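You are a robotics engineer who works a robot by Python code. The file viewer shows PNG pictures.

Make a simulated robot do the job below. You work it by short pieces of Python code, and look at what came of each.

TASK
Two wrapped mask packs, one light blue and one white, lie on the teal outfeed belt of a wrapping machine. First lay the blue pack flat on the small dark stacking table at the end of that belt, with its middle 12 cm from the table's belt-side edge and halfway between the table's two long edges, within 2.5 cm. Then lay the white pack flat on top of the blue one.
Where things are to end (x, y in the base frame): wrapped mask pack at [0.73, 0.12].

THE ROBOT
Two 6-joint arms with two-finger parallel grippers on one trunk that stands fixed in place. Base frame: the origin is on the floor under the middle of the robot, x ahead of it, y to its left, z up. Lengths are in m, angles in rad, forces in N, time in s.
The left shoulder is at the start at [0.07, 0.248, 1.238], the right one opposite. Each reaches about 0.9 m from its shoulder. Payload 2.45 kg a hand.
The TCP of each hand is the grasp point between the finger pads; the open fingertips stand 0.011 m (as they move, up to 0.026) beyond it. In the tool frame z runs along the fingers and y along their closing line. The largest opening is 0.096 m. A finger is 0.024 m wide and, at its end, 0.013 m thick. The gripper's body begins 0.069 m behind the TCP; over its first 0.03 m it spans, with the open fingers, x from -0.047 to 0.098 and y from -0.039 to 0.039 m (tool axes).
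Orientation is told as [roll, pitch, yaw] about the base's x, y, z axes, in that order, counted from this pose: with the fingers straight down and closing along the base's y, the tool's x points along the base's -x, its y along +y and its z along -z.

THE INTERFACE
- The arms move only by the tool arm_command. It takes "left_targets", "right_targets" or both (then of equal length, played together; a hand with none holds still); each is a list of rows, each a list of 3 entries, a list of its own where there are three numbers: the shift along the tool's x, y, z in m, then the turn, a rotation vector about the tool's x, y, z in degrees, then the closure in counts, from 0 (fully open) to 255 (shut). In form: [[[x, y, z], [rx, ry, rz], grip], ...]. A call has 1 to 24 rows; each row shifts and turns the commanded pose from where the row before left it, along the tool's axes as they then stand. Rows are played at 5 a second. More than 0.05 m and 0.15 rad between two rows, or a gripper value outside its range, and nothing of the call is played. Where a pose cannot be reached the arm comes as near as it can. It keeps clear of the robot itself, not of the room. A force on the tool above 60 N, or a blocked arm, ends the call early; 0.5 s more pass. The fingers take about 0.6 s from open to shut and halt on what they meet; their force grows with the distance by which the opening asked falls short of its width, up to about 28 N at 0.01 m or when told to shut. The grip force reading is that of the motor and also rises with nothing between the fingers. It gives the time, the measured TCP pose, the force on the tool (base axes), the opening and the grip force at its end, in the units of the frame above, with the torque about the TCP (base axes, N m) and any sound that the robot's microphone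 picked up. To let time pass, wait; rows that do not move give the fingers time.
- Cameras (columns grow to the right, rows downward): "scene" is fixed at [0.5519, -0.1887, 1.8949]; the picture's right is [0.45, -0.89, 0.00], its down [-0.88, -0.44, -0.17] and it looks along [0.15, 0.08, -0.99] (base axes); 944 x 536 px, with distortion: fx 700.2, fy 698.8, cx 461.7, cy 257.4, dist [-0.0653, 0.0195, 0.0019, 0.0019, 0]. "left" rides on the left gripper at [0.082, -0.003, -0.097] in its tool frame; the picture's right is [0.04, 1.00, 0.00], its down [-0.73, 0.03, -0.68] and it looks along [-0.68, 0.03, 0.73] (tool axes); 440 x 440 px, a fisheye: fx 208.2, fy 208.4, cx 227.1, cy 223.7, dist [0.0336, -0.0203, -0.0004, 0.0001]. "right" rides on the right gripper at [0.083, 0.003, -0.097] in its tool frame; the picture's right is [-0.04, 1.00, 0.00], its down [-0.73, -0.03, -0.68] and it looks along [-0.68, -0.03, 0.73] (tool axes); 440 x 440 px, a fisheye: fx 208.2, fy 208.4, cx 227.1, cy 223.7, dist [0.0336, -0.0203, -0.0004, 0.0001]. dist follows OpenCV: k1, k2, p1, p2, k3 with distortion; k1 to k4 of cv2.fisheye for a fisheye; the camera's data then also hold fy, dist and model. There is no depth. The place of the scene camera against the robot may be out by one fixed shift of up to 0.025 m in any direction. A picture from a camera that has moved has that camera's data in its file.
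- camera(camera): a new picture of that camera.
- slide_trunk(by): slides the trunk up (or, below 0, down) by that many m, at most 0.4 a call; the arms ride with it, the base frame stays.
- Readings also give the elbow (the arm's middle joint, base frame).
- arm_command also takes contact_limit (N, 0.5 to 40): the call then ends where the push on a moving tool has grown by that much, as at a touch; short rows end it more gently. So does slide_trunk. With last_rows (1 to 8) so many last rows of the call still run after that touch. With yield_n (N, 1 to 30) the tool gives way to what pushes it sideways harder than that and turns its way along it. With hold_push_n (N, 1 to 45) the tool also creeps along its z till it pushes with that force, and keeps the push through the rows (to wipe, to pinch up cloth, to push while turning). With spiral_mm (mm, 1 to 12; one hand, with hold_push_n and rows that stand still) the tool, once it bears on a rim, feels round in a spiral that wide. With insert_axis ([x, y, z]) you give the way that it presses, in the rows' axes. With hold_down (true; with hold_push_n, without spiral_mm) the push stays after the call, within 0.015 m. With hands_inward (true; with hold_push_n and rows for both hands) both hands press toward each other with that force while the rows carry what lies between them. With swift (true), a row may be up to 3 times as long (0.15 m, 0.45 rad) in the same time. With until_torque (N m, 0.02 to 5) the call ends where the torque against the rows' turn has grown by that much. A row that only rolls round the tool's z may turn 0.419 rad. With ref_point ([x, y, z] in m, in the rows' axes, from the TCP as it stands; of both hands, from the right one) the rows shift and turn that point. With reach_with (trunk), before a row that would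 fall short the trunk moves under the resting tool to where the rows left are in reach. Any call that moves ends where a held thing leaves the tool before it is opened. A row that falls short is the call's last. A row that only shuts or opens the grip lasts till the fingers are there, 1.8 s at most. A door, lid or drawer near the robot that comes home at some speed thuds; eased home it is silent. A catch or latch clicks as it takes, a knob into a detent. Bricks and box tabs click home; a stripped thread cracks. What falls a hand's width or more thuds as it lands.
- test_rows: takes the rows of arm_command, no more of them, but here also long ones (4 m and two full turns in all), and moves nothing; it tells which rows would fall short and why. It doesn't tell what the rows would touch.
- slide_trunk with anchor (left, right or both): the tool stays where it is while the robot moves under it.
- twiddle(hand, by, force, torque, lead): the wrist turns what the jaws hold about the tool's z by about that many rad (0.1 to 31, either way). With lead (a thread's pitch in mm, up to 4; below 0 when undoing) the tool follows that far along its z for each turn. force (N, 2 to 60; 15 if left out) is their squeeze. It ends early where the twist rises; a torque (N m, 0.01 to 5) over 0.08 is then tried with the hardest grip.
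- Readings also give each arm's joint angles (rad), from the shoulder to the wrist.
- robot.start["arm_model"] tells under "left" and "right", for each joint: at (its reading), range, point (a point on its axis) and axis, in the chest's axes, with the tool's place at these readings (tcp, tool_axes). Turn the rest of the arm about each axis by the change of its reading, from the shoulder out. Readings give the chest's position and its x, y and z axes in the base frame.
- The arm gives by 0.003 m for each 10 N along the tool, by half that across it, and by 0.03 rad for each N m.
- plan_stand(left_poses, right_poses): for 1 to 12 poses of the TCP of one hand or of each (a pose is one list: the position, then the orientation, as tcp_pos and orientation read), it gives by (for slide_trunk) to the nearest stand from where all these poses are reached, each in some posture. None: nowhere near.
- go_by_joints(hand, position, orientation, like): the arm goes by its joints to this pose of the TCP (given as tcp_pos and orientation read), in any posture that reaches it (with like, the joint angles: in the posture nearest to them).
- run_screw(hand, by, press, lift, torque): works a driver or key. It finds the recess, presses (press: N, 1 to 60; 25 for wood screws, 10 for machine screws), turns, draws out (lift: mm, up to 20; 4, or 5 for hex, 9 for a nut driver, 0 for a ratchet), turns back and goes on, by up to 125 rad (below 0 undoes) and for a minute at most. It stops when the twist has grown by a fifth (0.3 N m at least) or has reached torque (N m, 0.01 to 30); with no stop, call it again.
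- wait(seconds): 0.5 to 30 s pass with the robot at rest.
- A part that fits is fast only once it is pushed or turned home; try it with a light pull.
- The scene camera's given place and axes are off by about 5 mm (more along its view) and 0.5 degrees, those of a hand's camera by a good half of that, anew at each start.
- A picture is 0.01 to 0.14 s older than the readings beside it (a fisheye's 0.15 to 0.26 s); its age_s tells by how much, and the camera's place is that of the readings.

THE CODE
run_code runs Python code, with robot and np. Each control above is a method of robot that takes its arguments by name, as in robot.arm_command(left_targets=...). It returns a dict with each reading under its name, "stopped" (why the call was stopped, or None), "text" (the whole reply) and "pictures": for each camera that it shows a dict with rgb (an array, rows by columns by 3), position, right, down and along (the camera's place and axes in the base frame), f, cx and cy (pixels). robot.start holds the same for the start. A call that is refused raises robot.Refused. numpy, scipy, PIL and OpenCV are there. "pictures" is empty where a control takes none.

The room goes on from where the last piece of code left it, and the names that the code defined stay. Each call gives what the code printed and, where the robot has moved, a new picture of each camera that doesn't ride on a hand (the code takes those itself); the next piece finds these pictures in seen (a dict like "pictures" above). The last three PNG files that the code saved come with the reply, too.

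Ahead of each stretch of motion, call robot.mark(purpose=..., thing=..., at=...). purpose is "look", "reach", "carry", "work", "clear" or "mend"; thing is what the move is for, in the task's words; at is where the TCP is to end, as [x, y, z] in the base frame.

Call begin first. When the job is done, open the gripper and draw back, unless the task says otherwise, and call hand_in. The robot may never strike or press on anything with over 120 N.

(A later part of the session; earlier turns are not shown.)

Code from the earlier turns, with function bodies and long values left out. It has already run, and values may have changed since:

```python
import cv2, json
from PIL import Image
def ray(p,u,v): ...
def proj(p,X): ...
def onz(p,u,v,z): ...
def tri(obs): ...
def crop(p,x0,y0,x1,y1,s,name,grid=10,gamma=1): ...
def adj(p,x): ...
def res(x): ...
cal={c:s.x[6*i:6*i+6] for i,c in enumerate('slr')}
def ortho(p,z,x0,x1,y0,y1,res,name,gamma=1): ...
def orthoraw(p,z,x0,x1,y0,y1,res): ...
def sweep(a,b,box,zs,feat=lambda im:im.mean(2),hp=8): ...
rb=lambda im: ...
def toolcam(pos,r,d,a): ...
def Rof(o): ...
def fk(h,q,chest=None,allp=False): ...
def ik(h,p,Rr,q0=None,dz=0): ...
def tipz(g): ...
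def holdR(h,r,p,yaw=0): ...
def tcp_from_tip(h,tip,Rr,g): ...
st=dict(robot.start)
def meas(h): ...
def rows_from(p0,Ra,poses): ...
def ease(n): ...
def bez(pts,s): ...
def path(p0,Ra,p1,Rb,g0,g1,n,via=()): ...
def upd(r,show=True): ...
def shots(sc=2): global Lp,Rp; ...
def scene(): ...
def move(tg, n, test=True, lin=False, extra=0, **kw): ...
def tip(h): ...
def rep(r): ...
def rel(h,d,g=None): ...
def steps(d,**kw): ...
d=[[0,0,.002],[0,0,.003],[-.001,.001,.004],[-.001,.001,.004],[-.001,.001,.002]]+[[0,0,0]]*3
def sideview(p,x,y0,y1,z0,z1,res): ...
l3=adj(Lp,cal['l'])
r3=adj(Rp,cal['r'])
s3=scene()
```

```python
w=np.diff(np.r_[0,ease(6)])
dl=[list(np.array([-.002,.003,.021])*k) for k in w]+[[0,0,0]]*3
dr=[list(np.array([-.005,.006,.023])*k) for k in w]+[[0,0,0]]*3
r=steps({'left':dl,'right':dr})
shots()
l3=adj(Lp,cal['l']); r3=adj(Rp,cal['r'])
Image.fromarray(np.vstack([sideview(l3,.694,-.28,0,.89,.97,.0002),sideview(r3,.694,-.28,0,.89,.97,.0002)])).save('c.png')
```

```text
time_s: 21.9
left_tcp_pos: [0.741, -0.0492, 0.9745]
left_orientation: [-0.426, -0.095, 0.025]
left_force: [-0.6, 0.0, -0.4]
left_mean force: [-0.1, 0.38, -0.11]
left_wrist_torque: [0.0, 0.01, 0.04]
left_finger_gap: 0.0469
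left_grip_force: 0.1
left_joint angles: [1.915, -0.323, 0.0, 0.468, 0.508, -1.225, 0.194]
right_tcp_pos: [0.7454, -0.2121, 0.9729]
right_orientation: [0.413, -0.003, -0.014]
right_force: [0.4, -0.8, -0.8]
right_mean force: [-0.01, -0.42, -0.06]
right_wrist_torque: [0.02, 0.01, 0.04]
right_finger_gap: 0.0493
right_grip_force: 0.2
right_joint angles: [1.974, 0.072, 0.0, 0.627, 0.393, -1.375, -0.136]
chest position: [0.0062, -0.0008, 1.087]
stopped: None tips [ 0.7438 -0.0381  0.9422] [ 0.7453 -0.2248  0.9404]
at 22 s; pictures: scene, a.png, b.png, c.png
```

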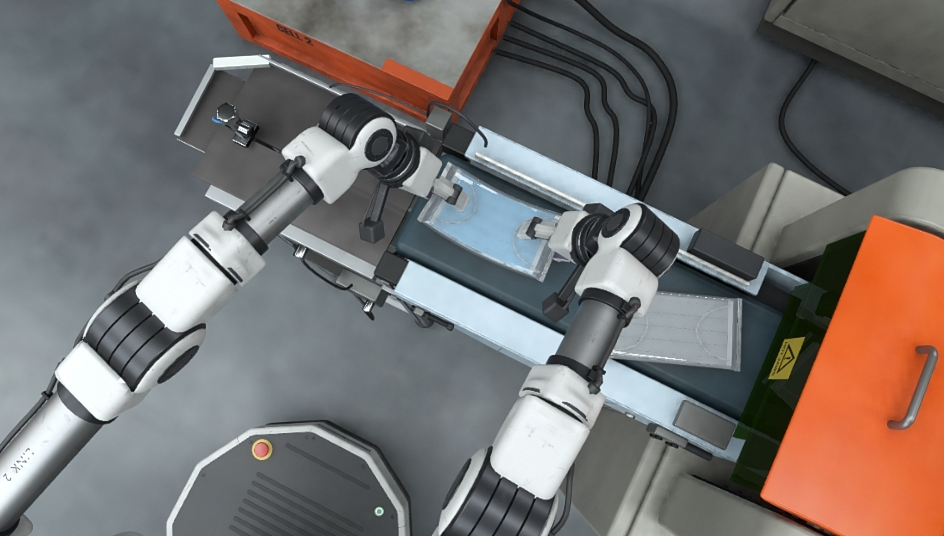

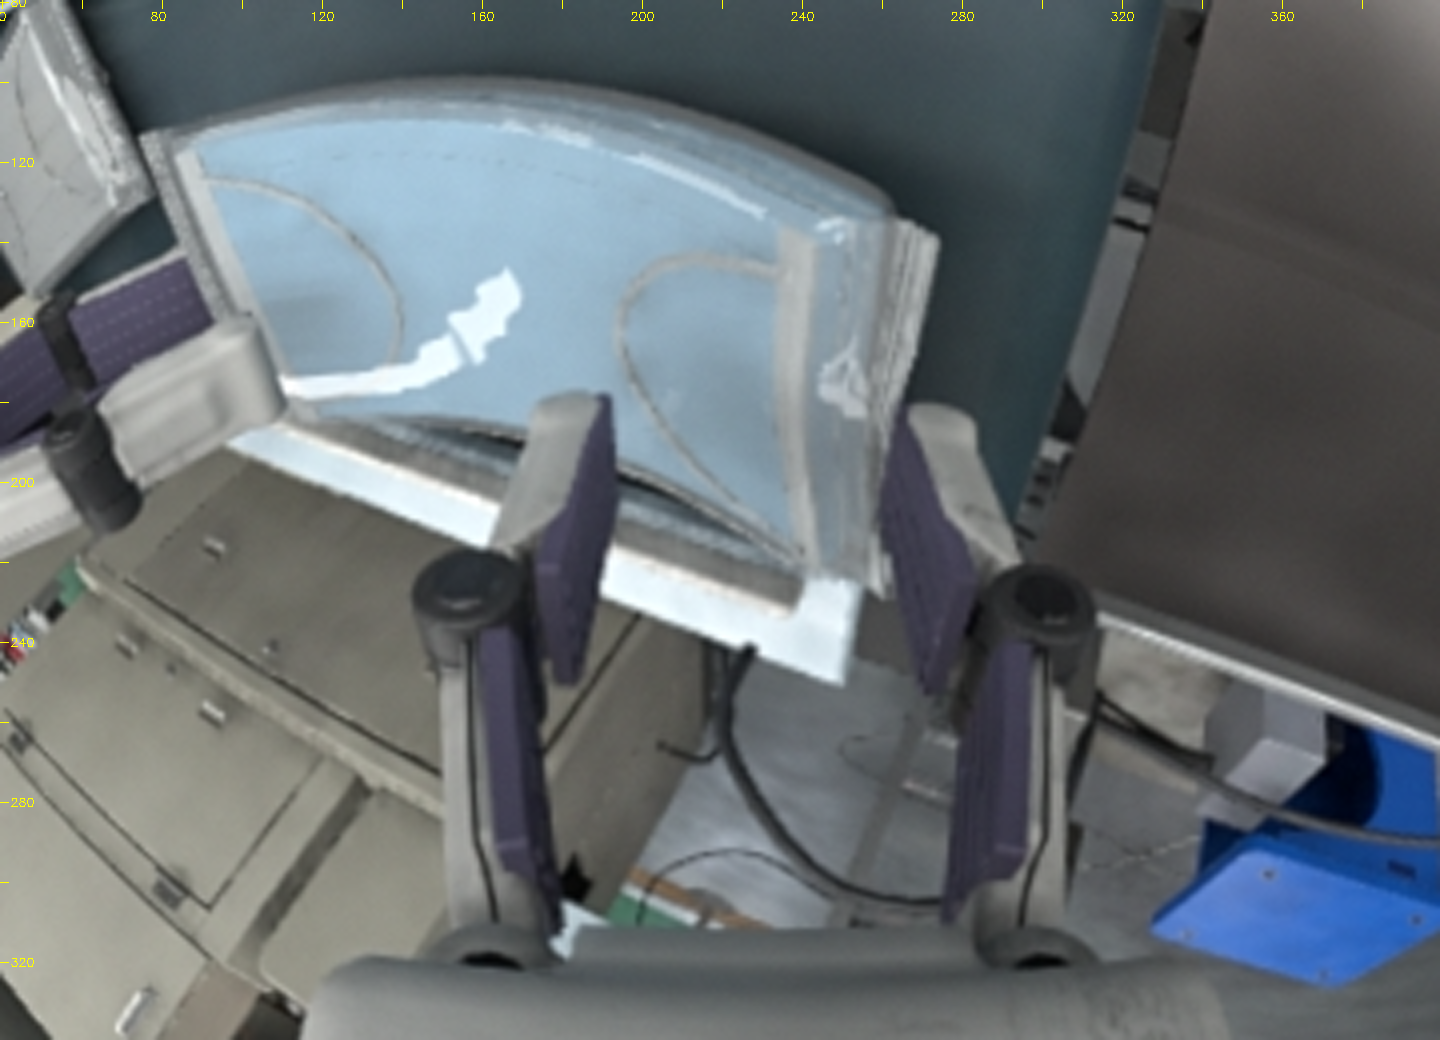

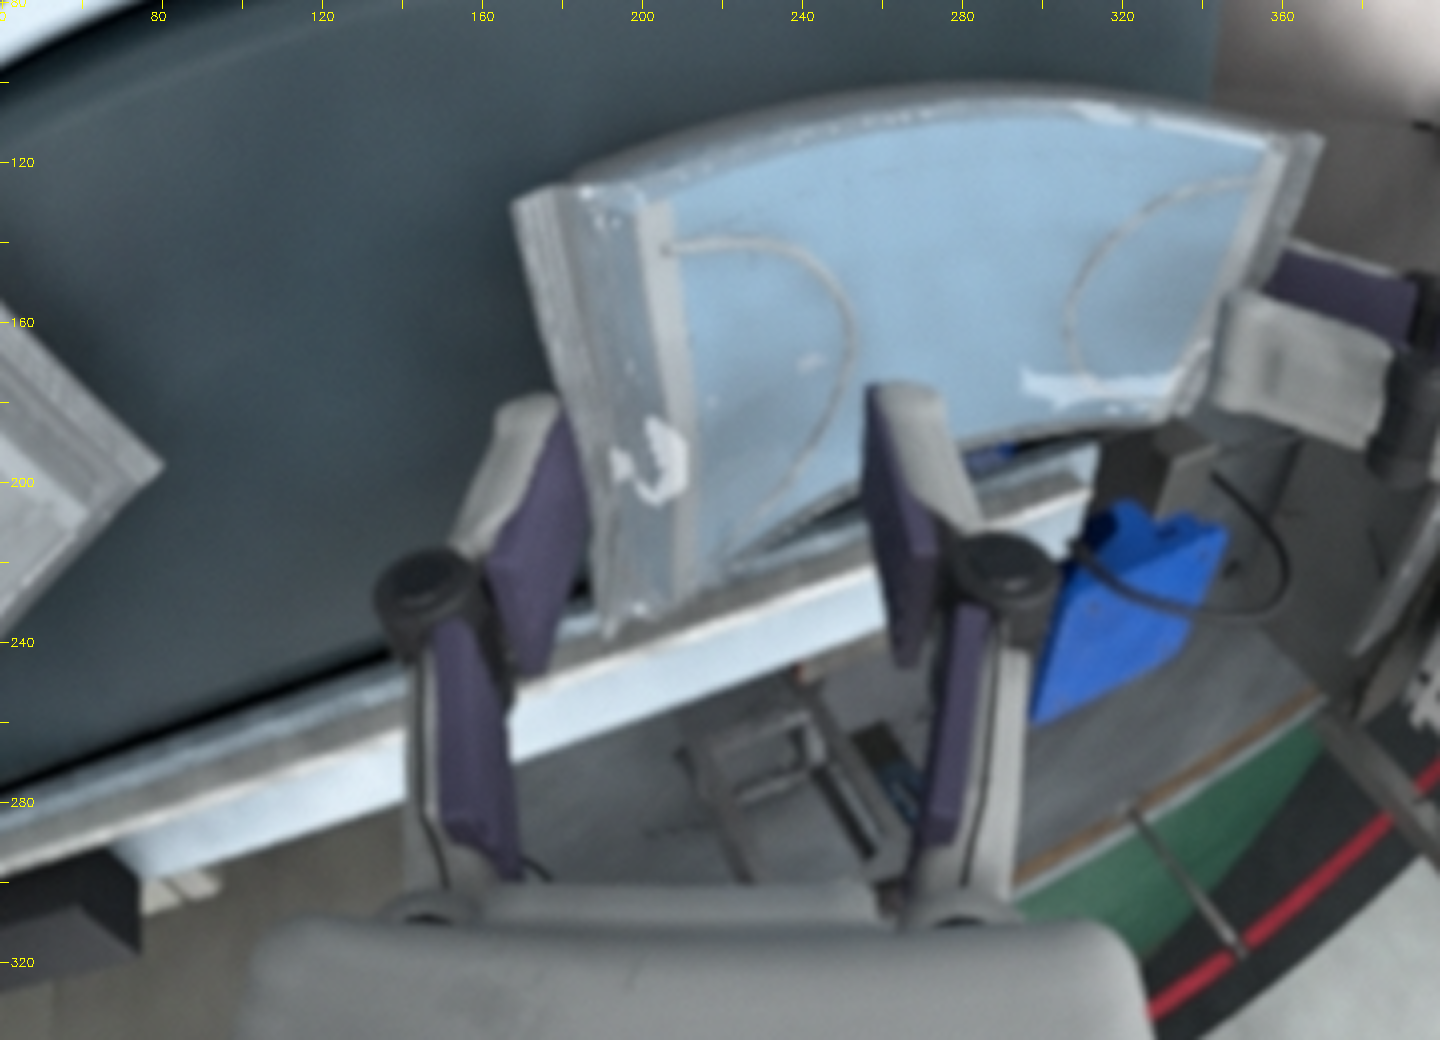

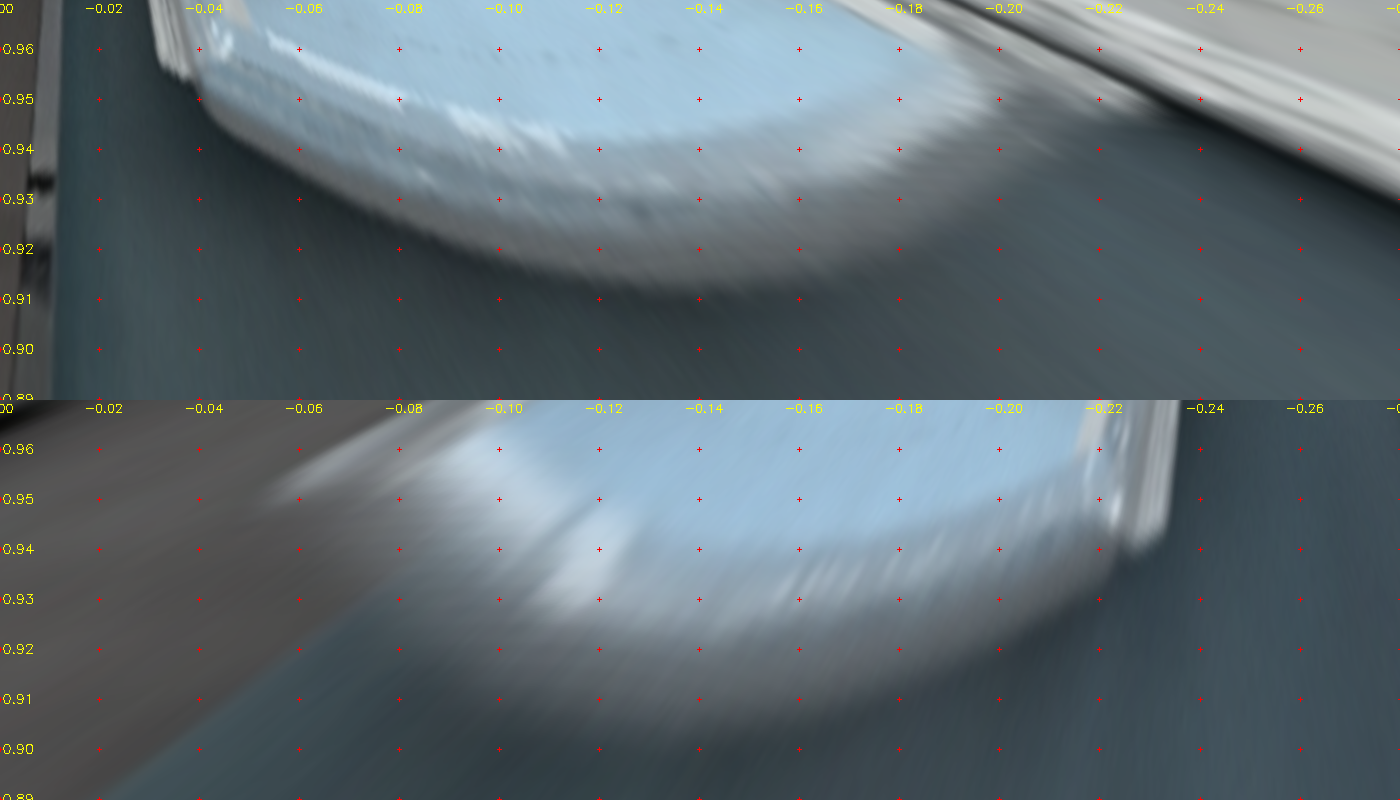

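```python
crop(Lp,210,115,300,250,8,'a.png');crop(Rp,150,115,240,250,8,'b.png')
s3=scene(); crop(s3,400,140,600,300,6,'c.png')
print('near+',tri([(l3,274.5,139),(r3,370.3,114.5)]),'near-',tri([(l3,74.3,112.5),(r3,167,130.5)]))
```

```text
near+ (array([ 0.6997, -0.0344,  0.9421]), [0.0010031998923605327, 0.0010031998923608122]) near- (array([ 0.6936, -0.2337,  0.948 ]), [0.00038378541548539206, 0.00038378541548555307])
at 22 s; pictures: a.png, b.png, c.png
```

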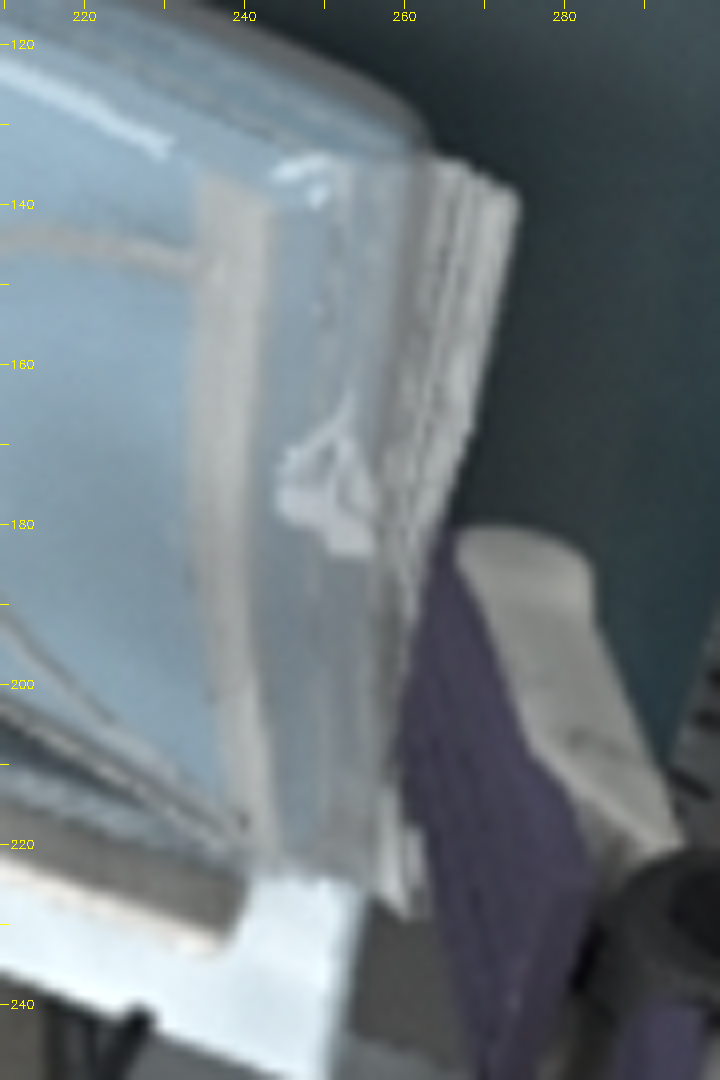

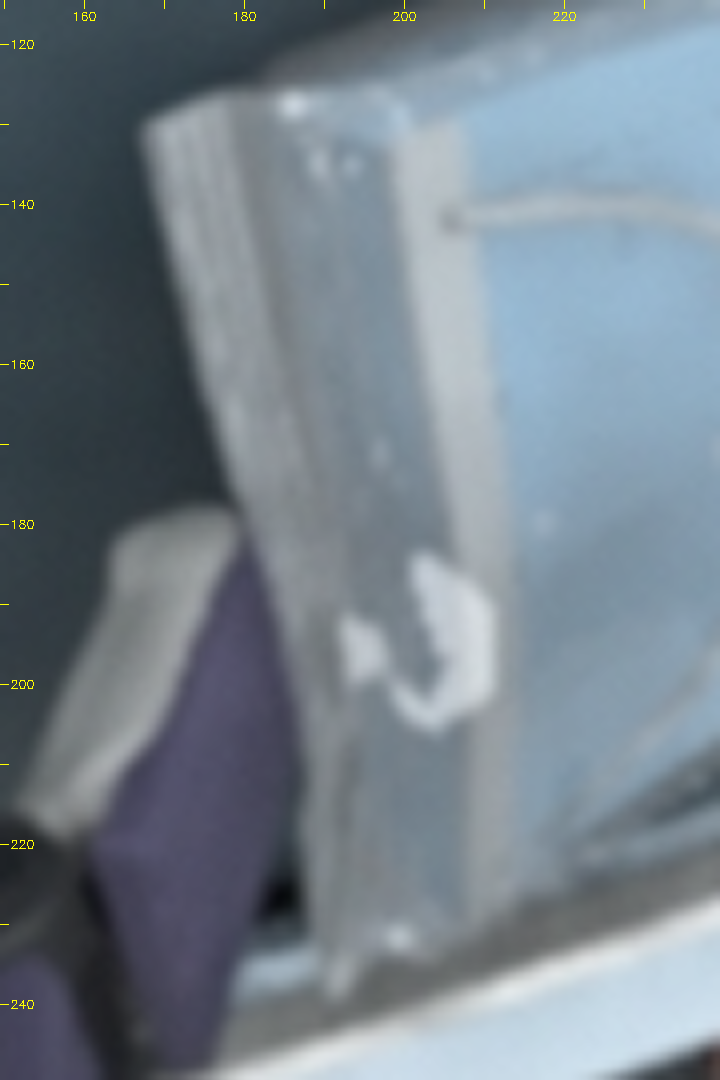

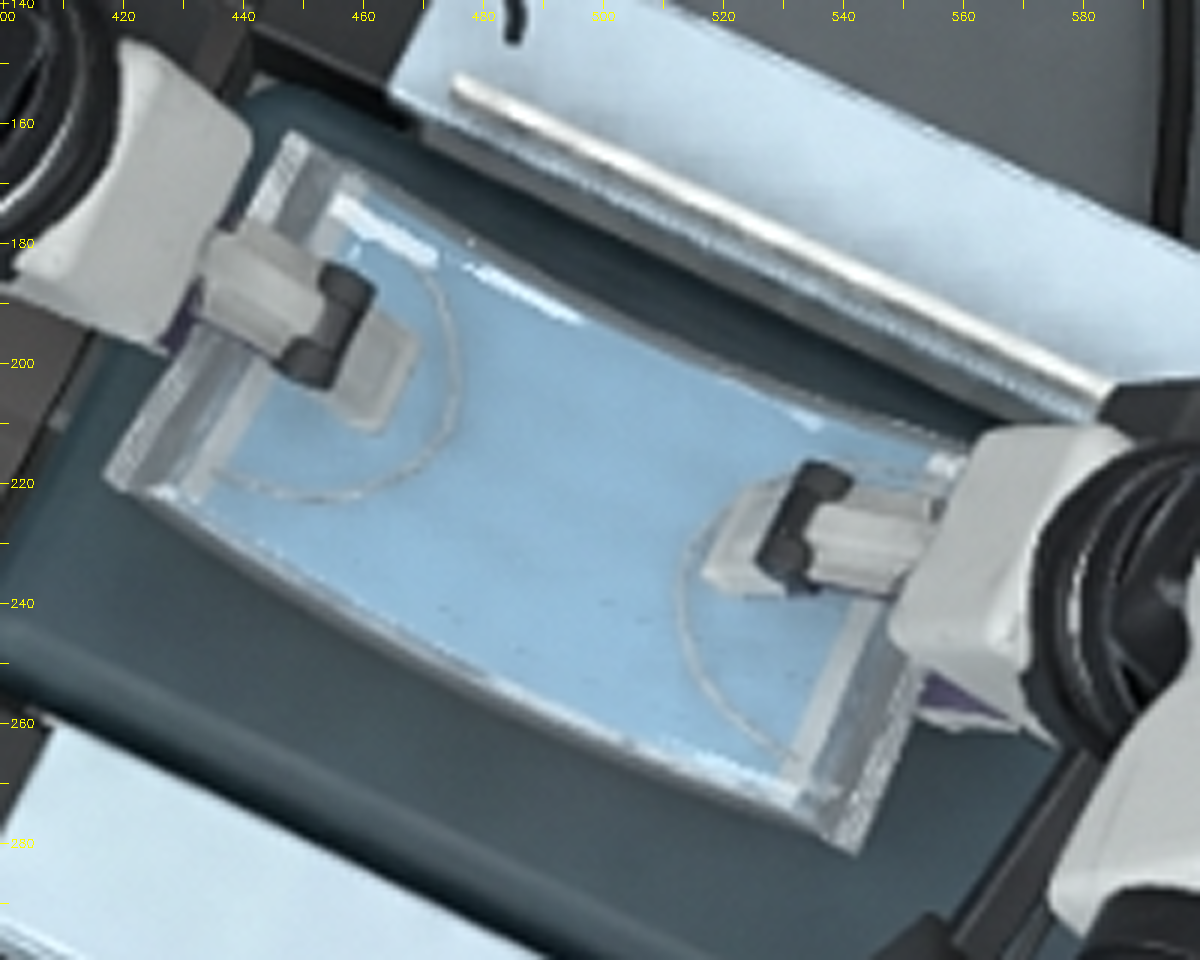

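```python
def padpts(h):
    p,Rr=meas(h); g=st[h+'_finger_gap']; s=(-1 if h=='right' else 1); t=tipz(g)
    return np.array([p+Rr@np.array([x,s*g/2,z]) for x,z in[(.012,t),(.012,t-.046),(-.012,t-.046),(-.012,t)]])
def over(pic,c,pts,box,s,name):
    x0,y0,x1,y1=box
    im=cv2.resize(pic['rgb'][y0:y1,x0:x1],None,fx=s,fy=s,interpolation=cv2.INTER_CUBIC).copy()
    uv=((proj(c,pts)-[x0,y0]+.5)*s).astype(np.int32); cv2.polylines(im,[uv],True,(255,0,0),1); Image.fromarray(im).save(name)
over(Rp,r3,padpts('left'),(310,100,420,210),9,'a.png'); over(Lp,l3,padpts('right'),(30,100,140,210),9,'b.png')
print(tri([(s3,448,161),(l3,261,229.5)]),tri([(s3,416.5,218.5),(l3,274.5,139),(r3,370.3,114.5)]),tri([(s3,542.3,282),(l3,74.3,112.5),(r3,167,130.5)]))
for box in [(0.72,0.78,-0.115,-0.09),(0.72,0.78,-0.18,-0.155)]:
    print(sweep(l3,r3,box,np.arange(0.9,0.96,0.001),rb,4))
for y in(-.08,-.11,-.135,-.16,-.19): print(y,sweep(s3,l3,(0.78,0.82,y-.008,y+.008),np.arange(0.9,0.96,0.001),rb,10),sweep(s3,r3,(0.78,0.82,y-.008,y+.008),np.arange(0.9,0.96,0.001),rb,10))
```

```text
(array([ 0.7962, -0.0354,  0.9273]), [0.001736618696410741, 0.001736618696410757]) (array([ 0.6985, -0.0358,  0.9425]), [0.002599709556558476, 0.002540980129674331, 9.759424320438357e-05]) (array([ 0.6933, -0.2342,  0.9479]), [0.0008163890722067445, 0.0007094228098593569, 0.0004632235464344079])
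(np.float64(0.923), np.float64(0.723))
(np.float64(0.955), np.float64(0.153))
-0.08 (np.float64(0.94), np.float64(0.617)) (np.float64(0.914), np.float64(0.503))
-0.11 (np.float64(0.92), np.float64(0.455)) (np.float64(0.907), np.float64(0.475))
-0.135 (np.float64(0.9), np.float64(0.601)) (np.float64(0.939), np.float64(0.555))
-0.16 (np.float64(0.924), np.float64(0.843)) (np.float64(0.914), np.float64(0.483))
-0.19 (np.float64(0.937), np.float64(0.793)) (np.float64(0.938), np.float64(0.592))
at 22 s; pictures: a.png, b.png
```

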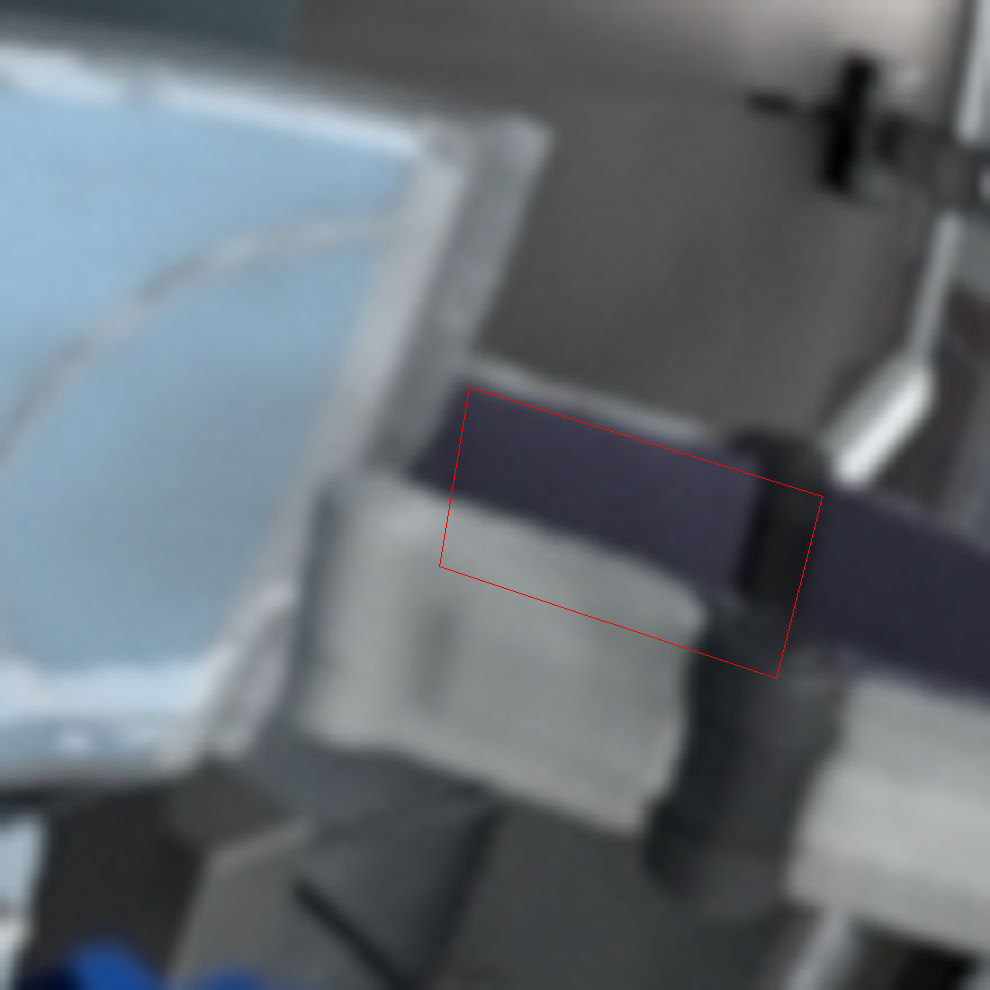

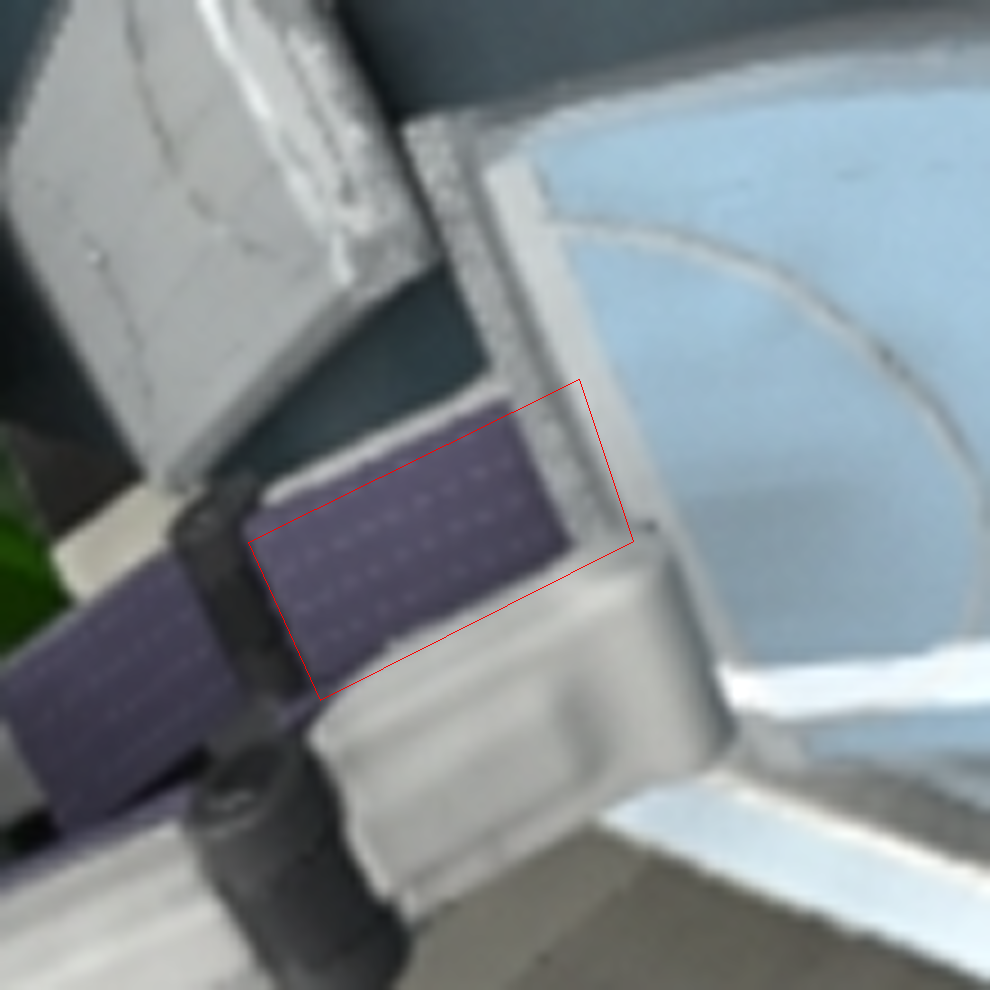

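```python
def curve(pts,n):
    P_=[np.zeros(3)]+[bez([np.zeros(3),*pts],s) for s in ease(n)]
    return [list(b-a) for a,b in zip(P_,P_[1:])]
dl=curve([[0,0,.014],[-.003,.010,.016]],7)+[[0,0,0]]*2
dr=curve([[0,.001,.014],[-.004,.012,.016]],7)+[[0,0,0]]*2
r=steps({'left':dl,'right':dr})
shots()
l3=adj(Lp,cal['l']); r3=adj(Rp,cal['r'])
over(Rp,r3,padpts('left'),(310,100,420,210),6,'c.png'); over(Lp,l3,padpts('right'),(30,100,140,210),6,'d.jpg')
Image.fromarray(np.hstack([np.array(Image.open('c.png')),np.array(Image.open('d.jpg'))])).save('c.png')
```

```text
time_s: 24.3
left_tcp_pos: [0.7383, -0.0398, 0.9905]
left_orientation: [-0.426, -0.095, 0.025]
left_force: [-0.5, 0.5, -0.2]
left_mean force: [0.0, 0.22, 0.2]
left_wrist_torque: [0.04, -0.01, 0.03]
left_finger_gap: 0.0469
left_grip_force: 0.2
left_joint angles: [1.969, -0.311, 0.0, 0.529, 0.524, -1.225, 0.171]
right_tcp_pos: [0.7422, -0.1996, 0.9897]
right_orientation: [0.413, -0.003, -0.014]
right_force: [0.3, 0.1, -0.6]
right_mean force: [0.24, -0.5, -0.06]
right_wrist_torque: [-0.03, -0.02, -0.04]
right_finger_gap: 0.0493
right_grip_force: 0.6
right_joint angles: [2.011, 0.052, 0.0, 0.653, 0.398, -1.377, -0.117]
chest position: [0.0061, -0.0007, 1.087]
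stopped: None tips [ 0.7411 -0.0287  0.9582] [ 0.7421 -0.2123  0.9572]
at 25 s; pictures: scene, a.png, b.png, c.png
```

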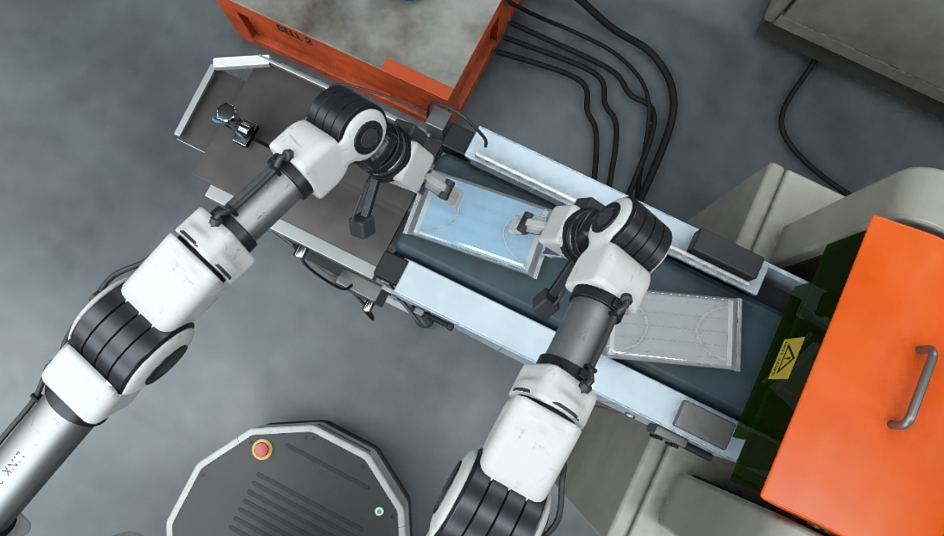

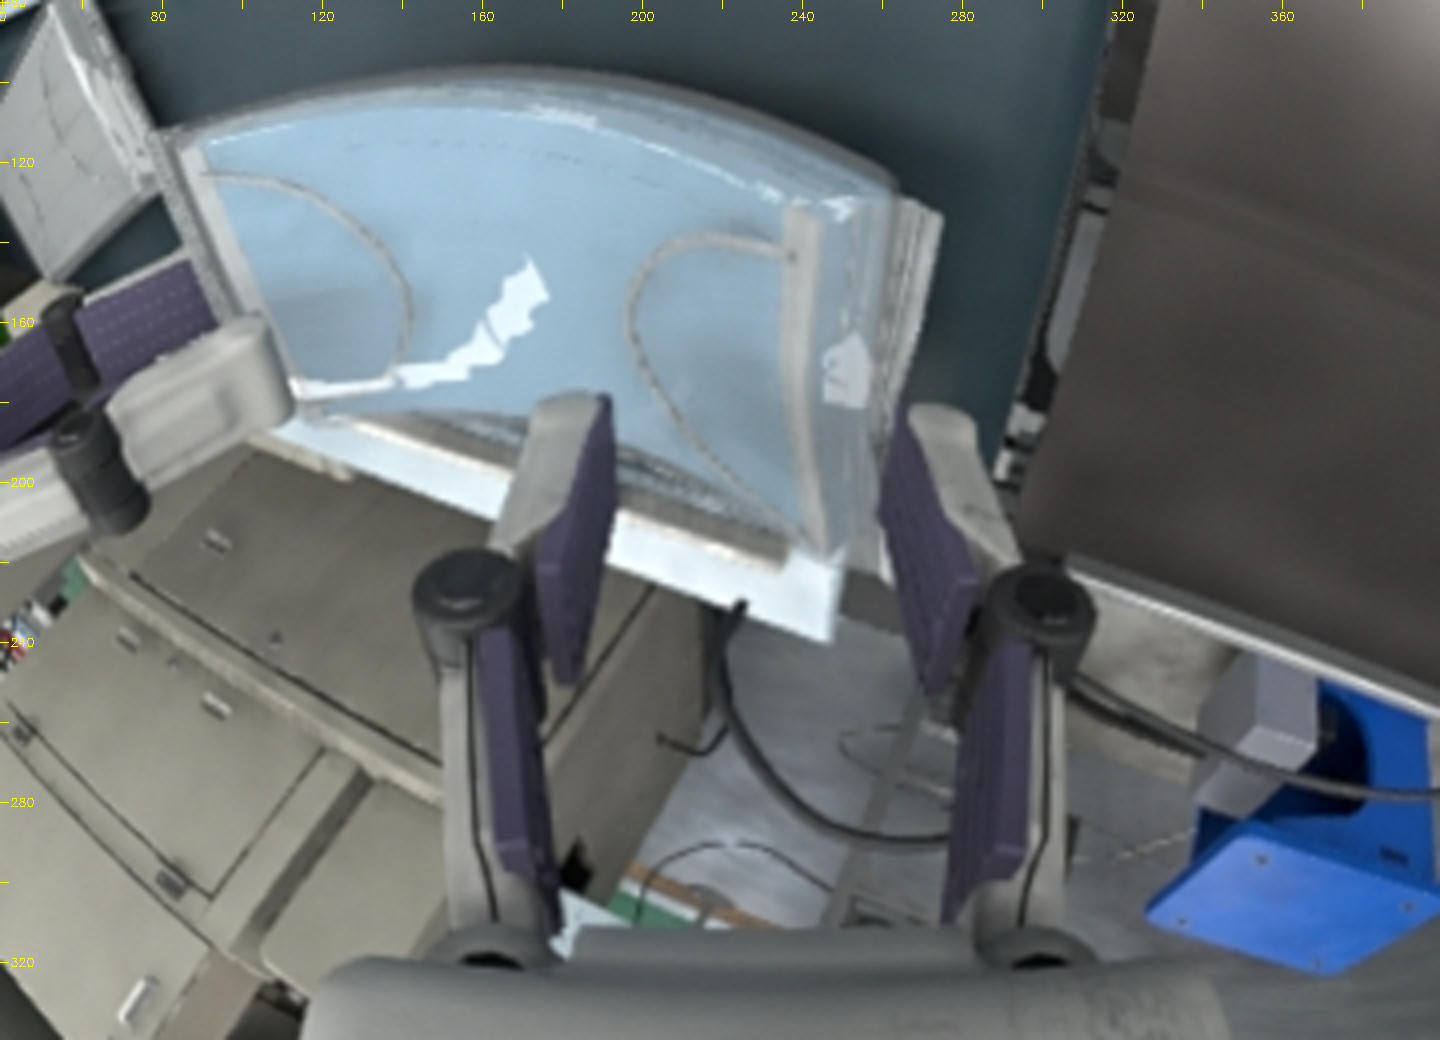

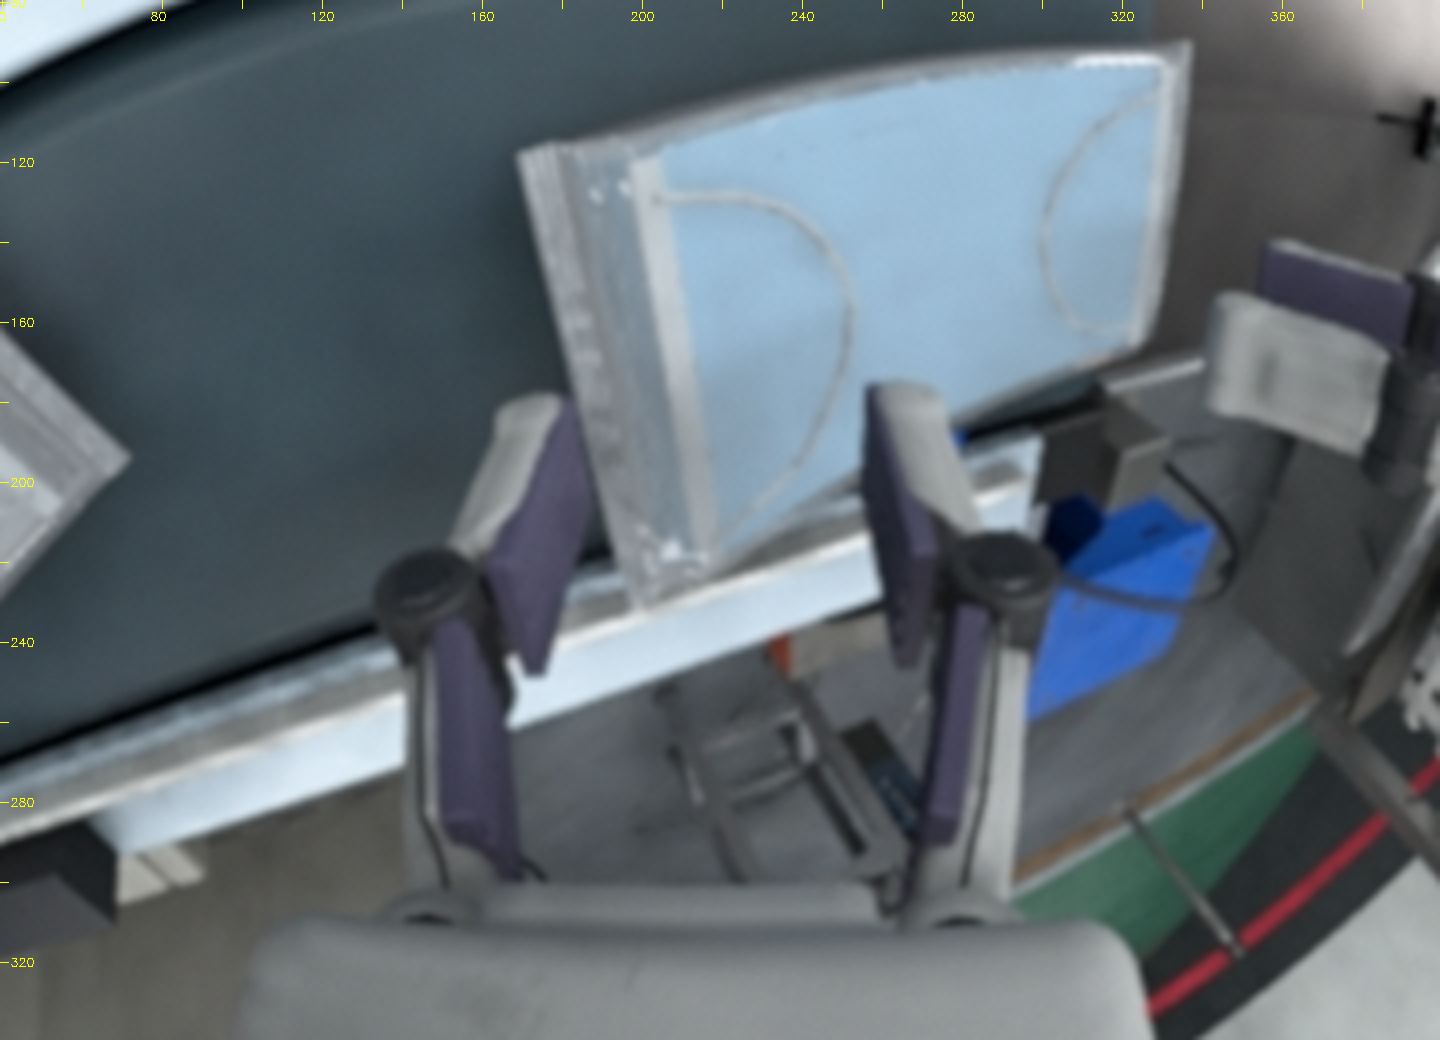

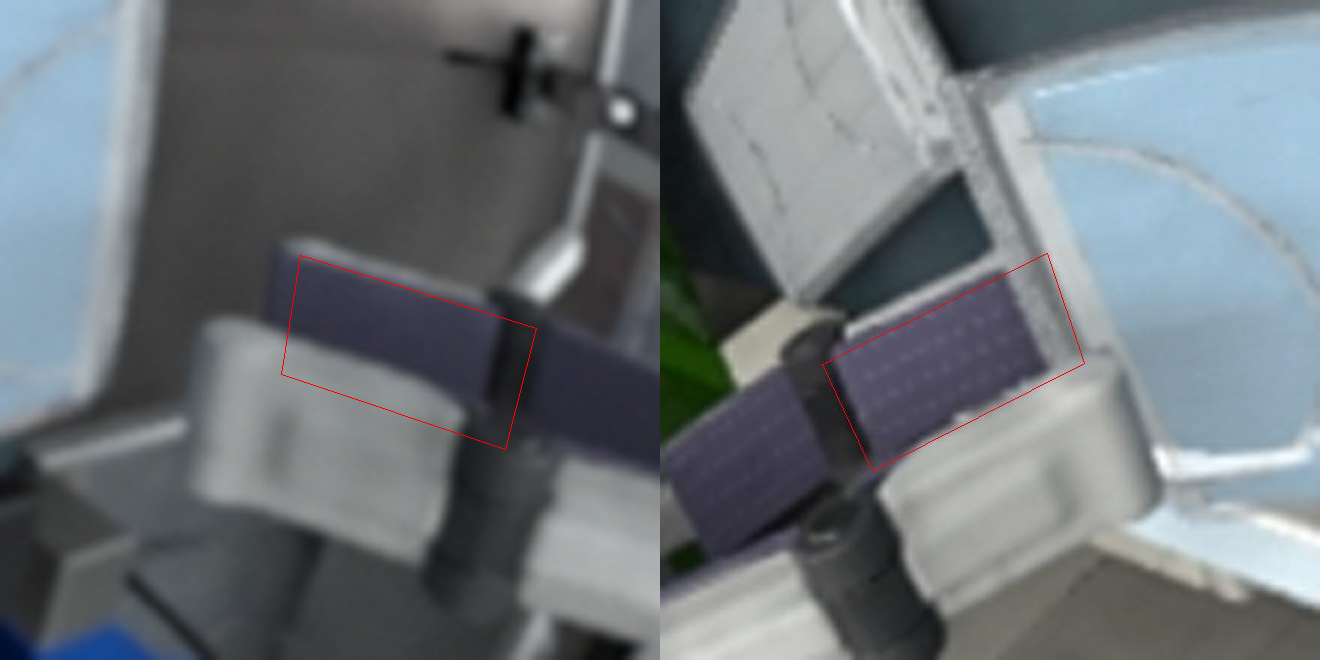

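```python
import time; time.sleep(1)
shots(); s3=scene(); l3=adj(Lp,cal['l']); r3=adj(Rp,cal['r'])
ortho(s3,0.909,0.62,0.86,-0.32,0.04,0.0003,'c.png');
```

```text
at 25 s; pictures: a.png, b.png, c.png
```

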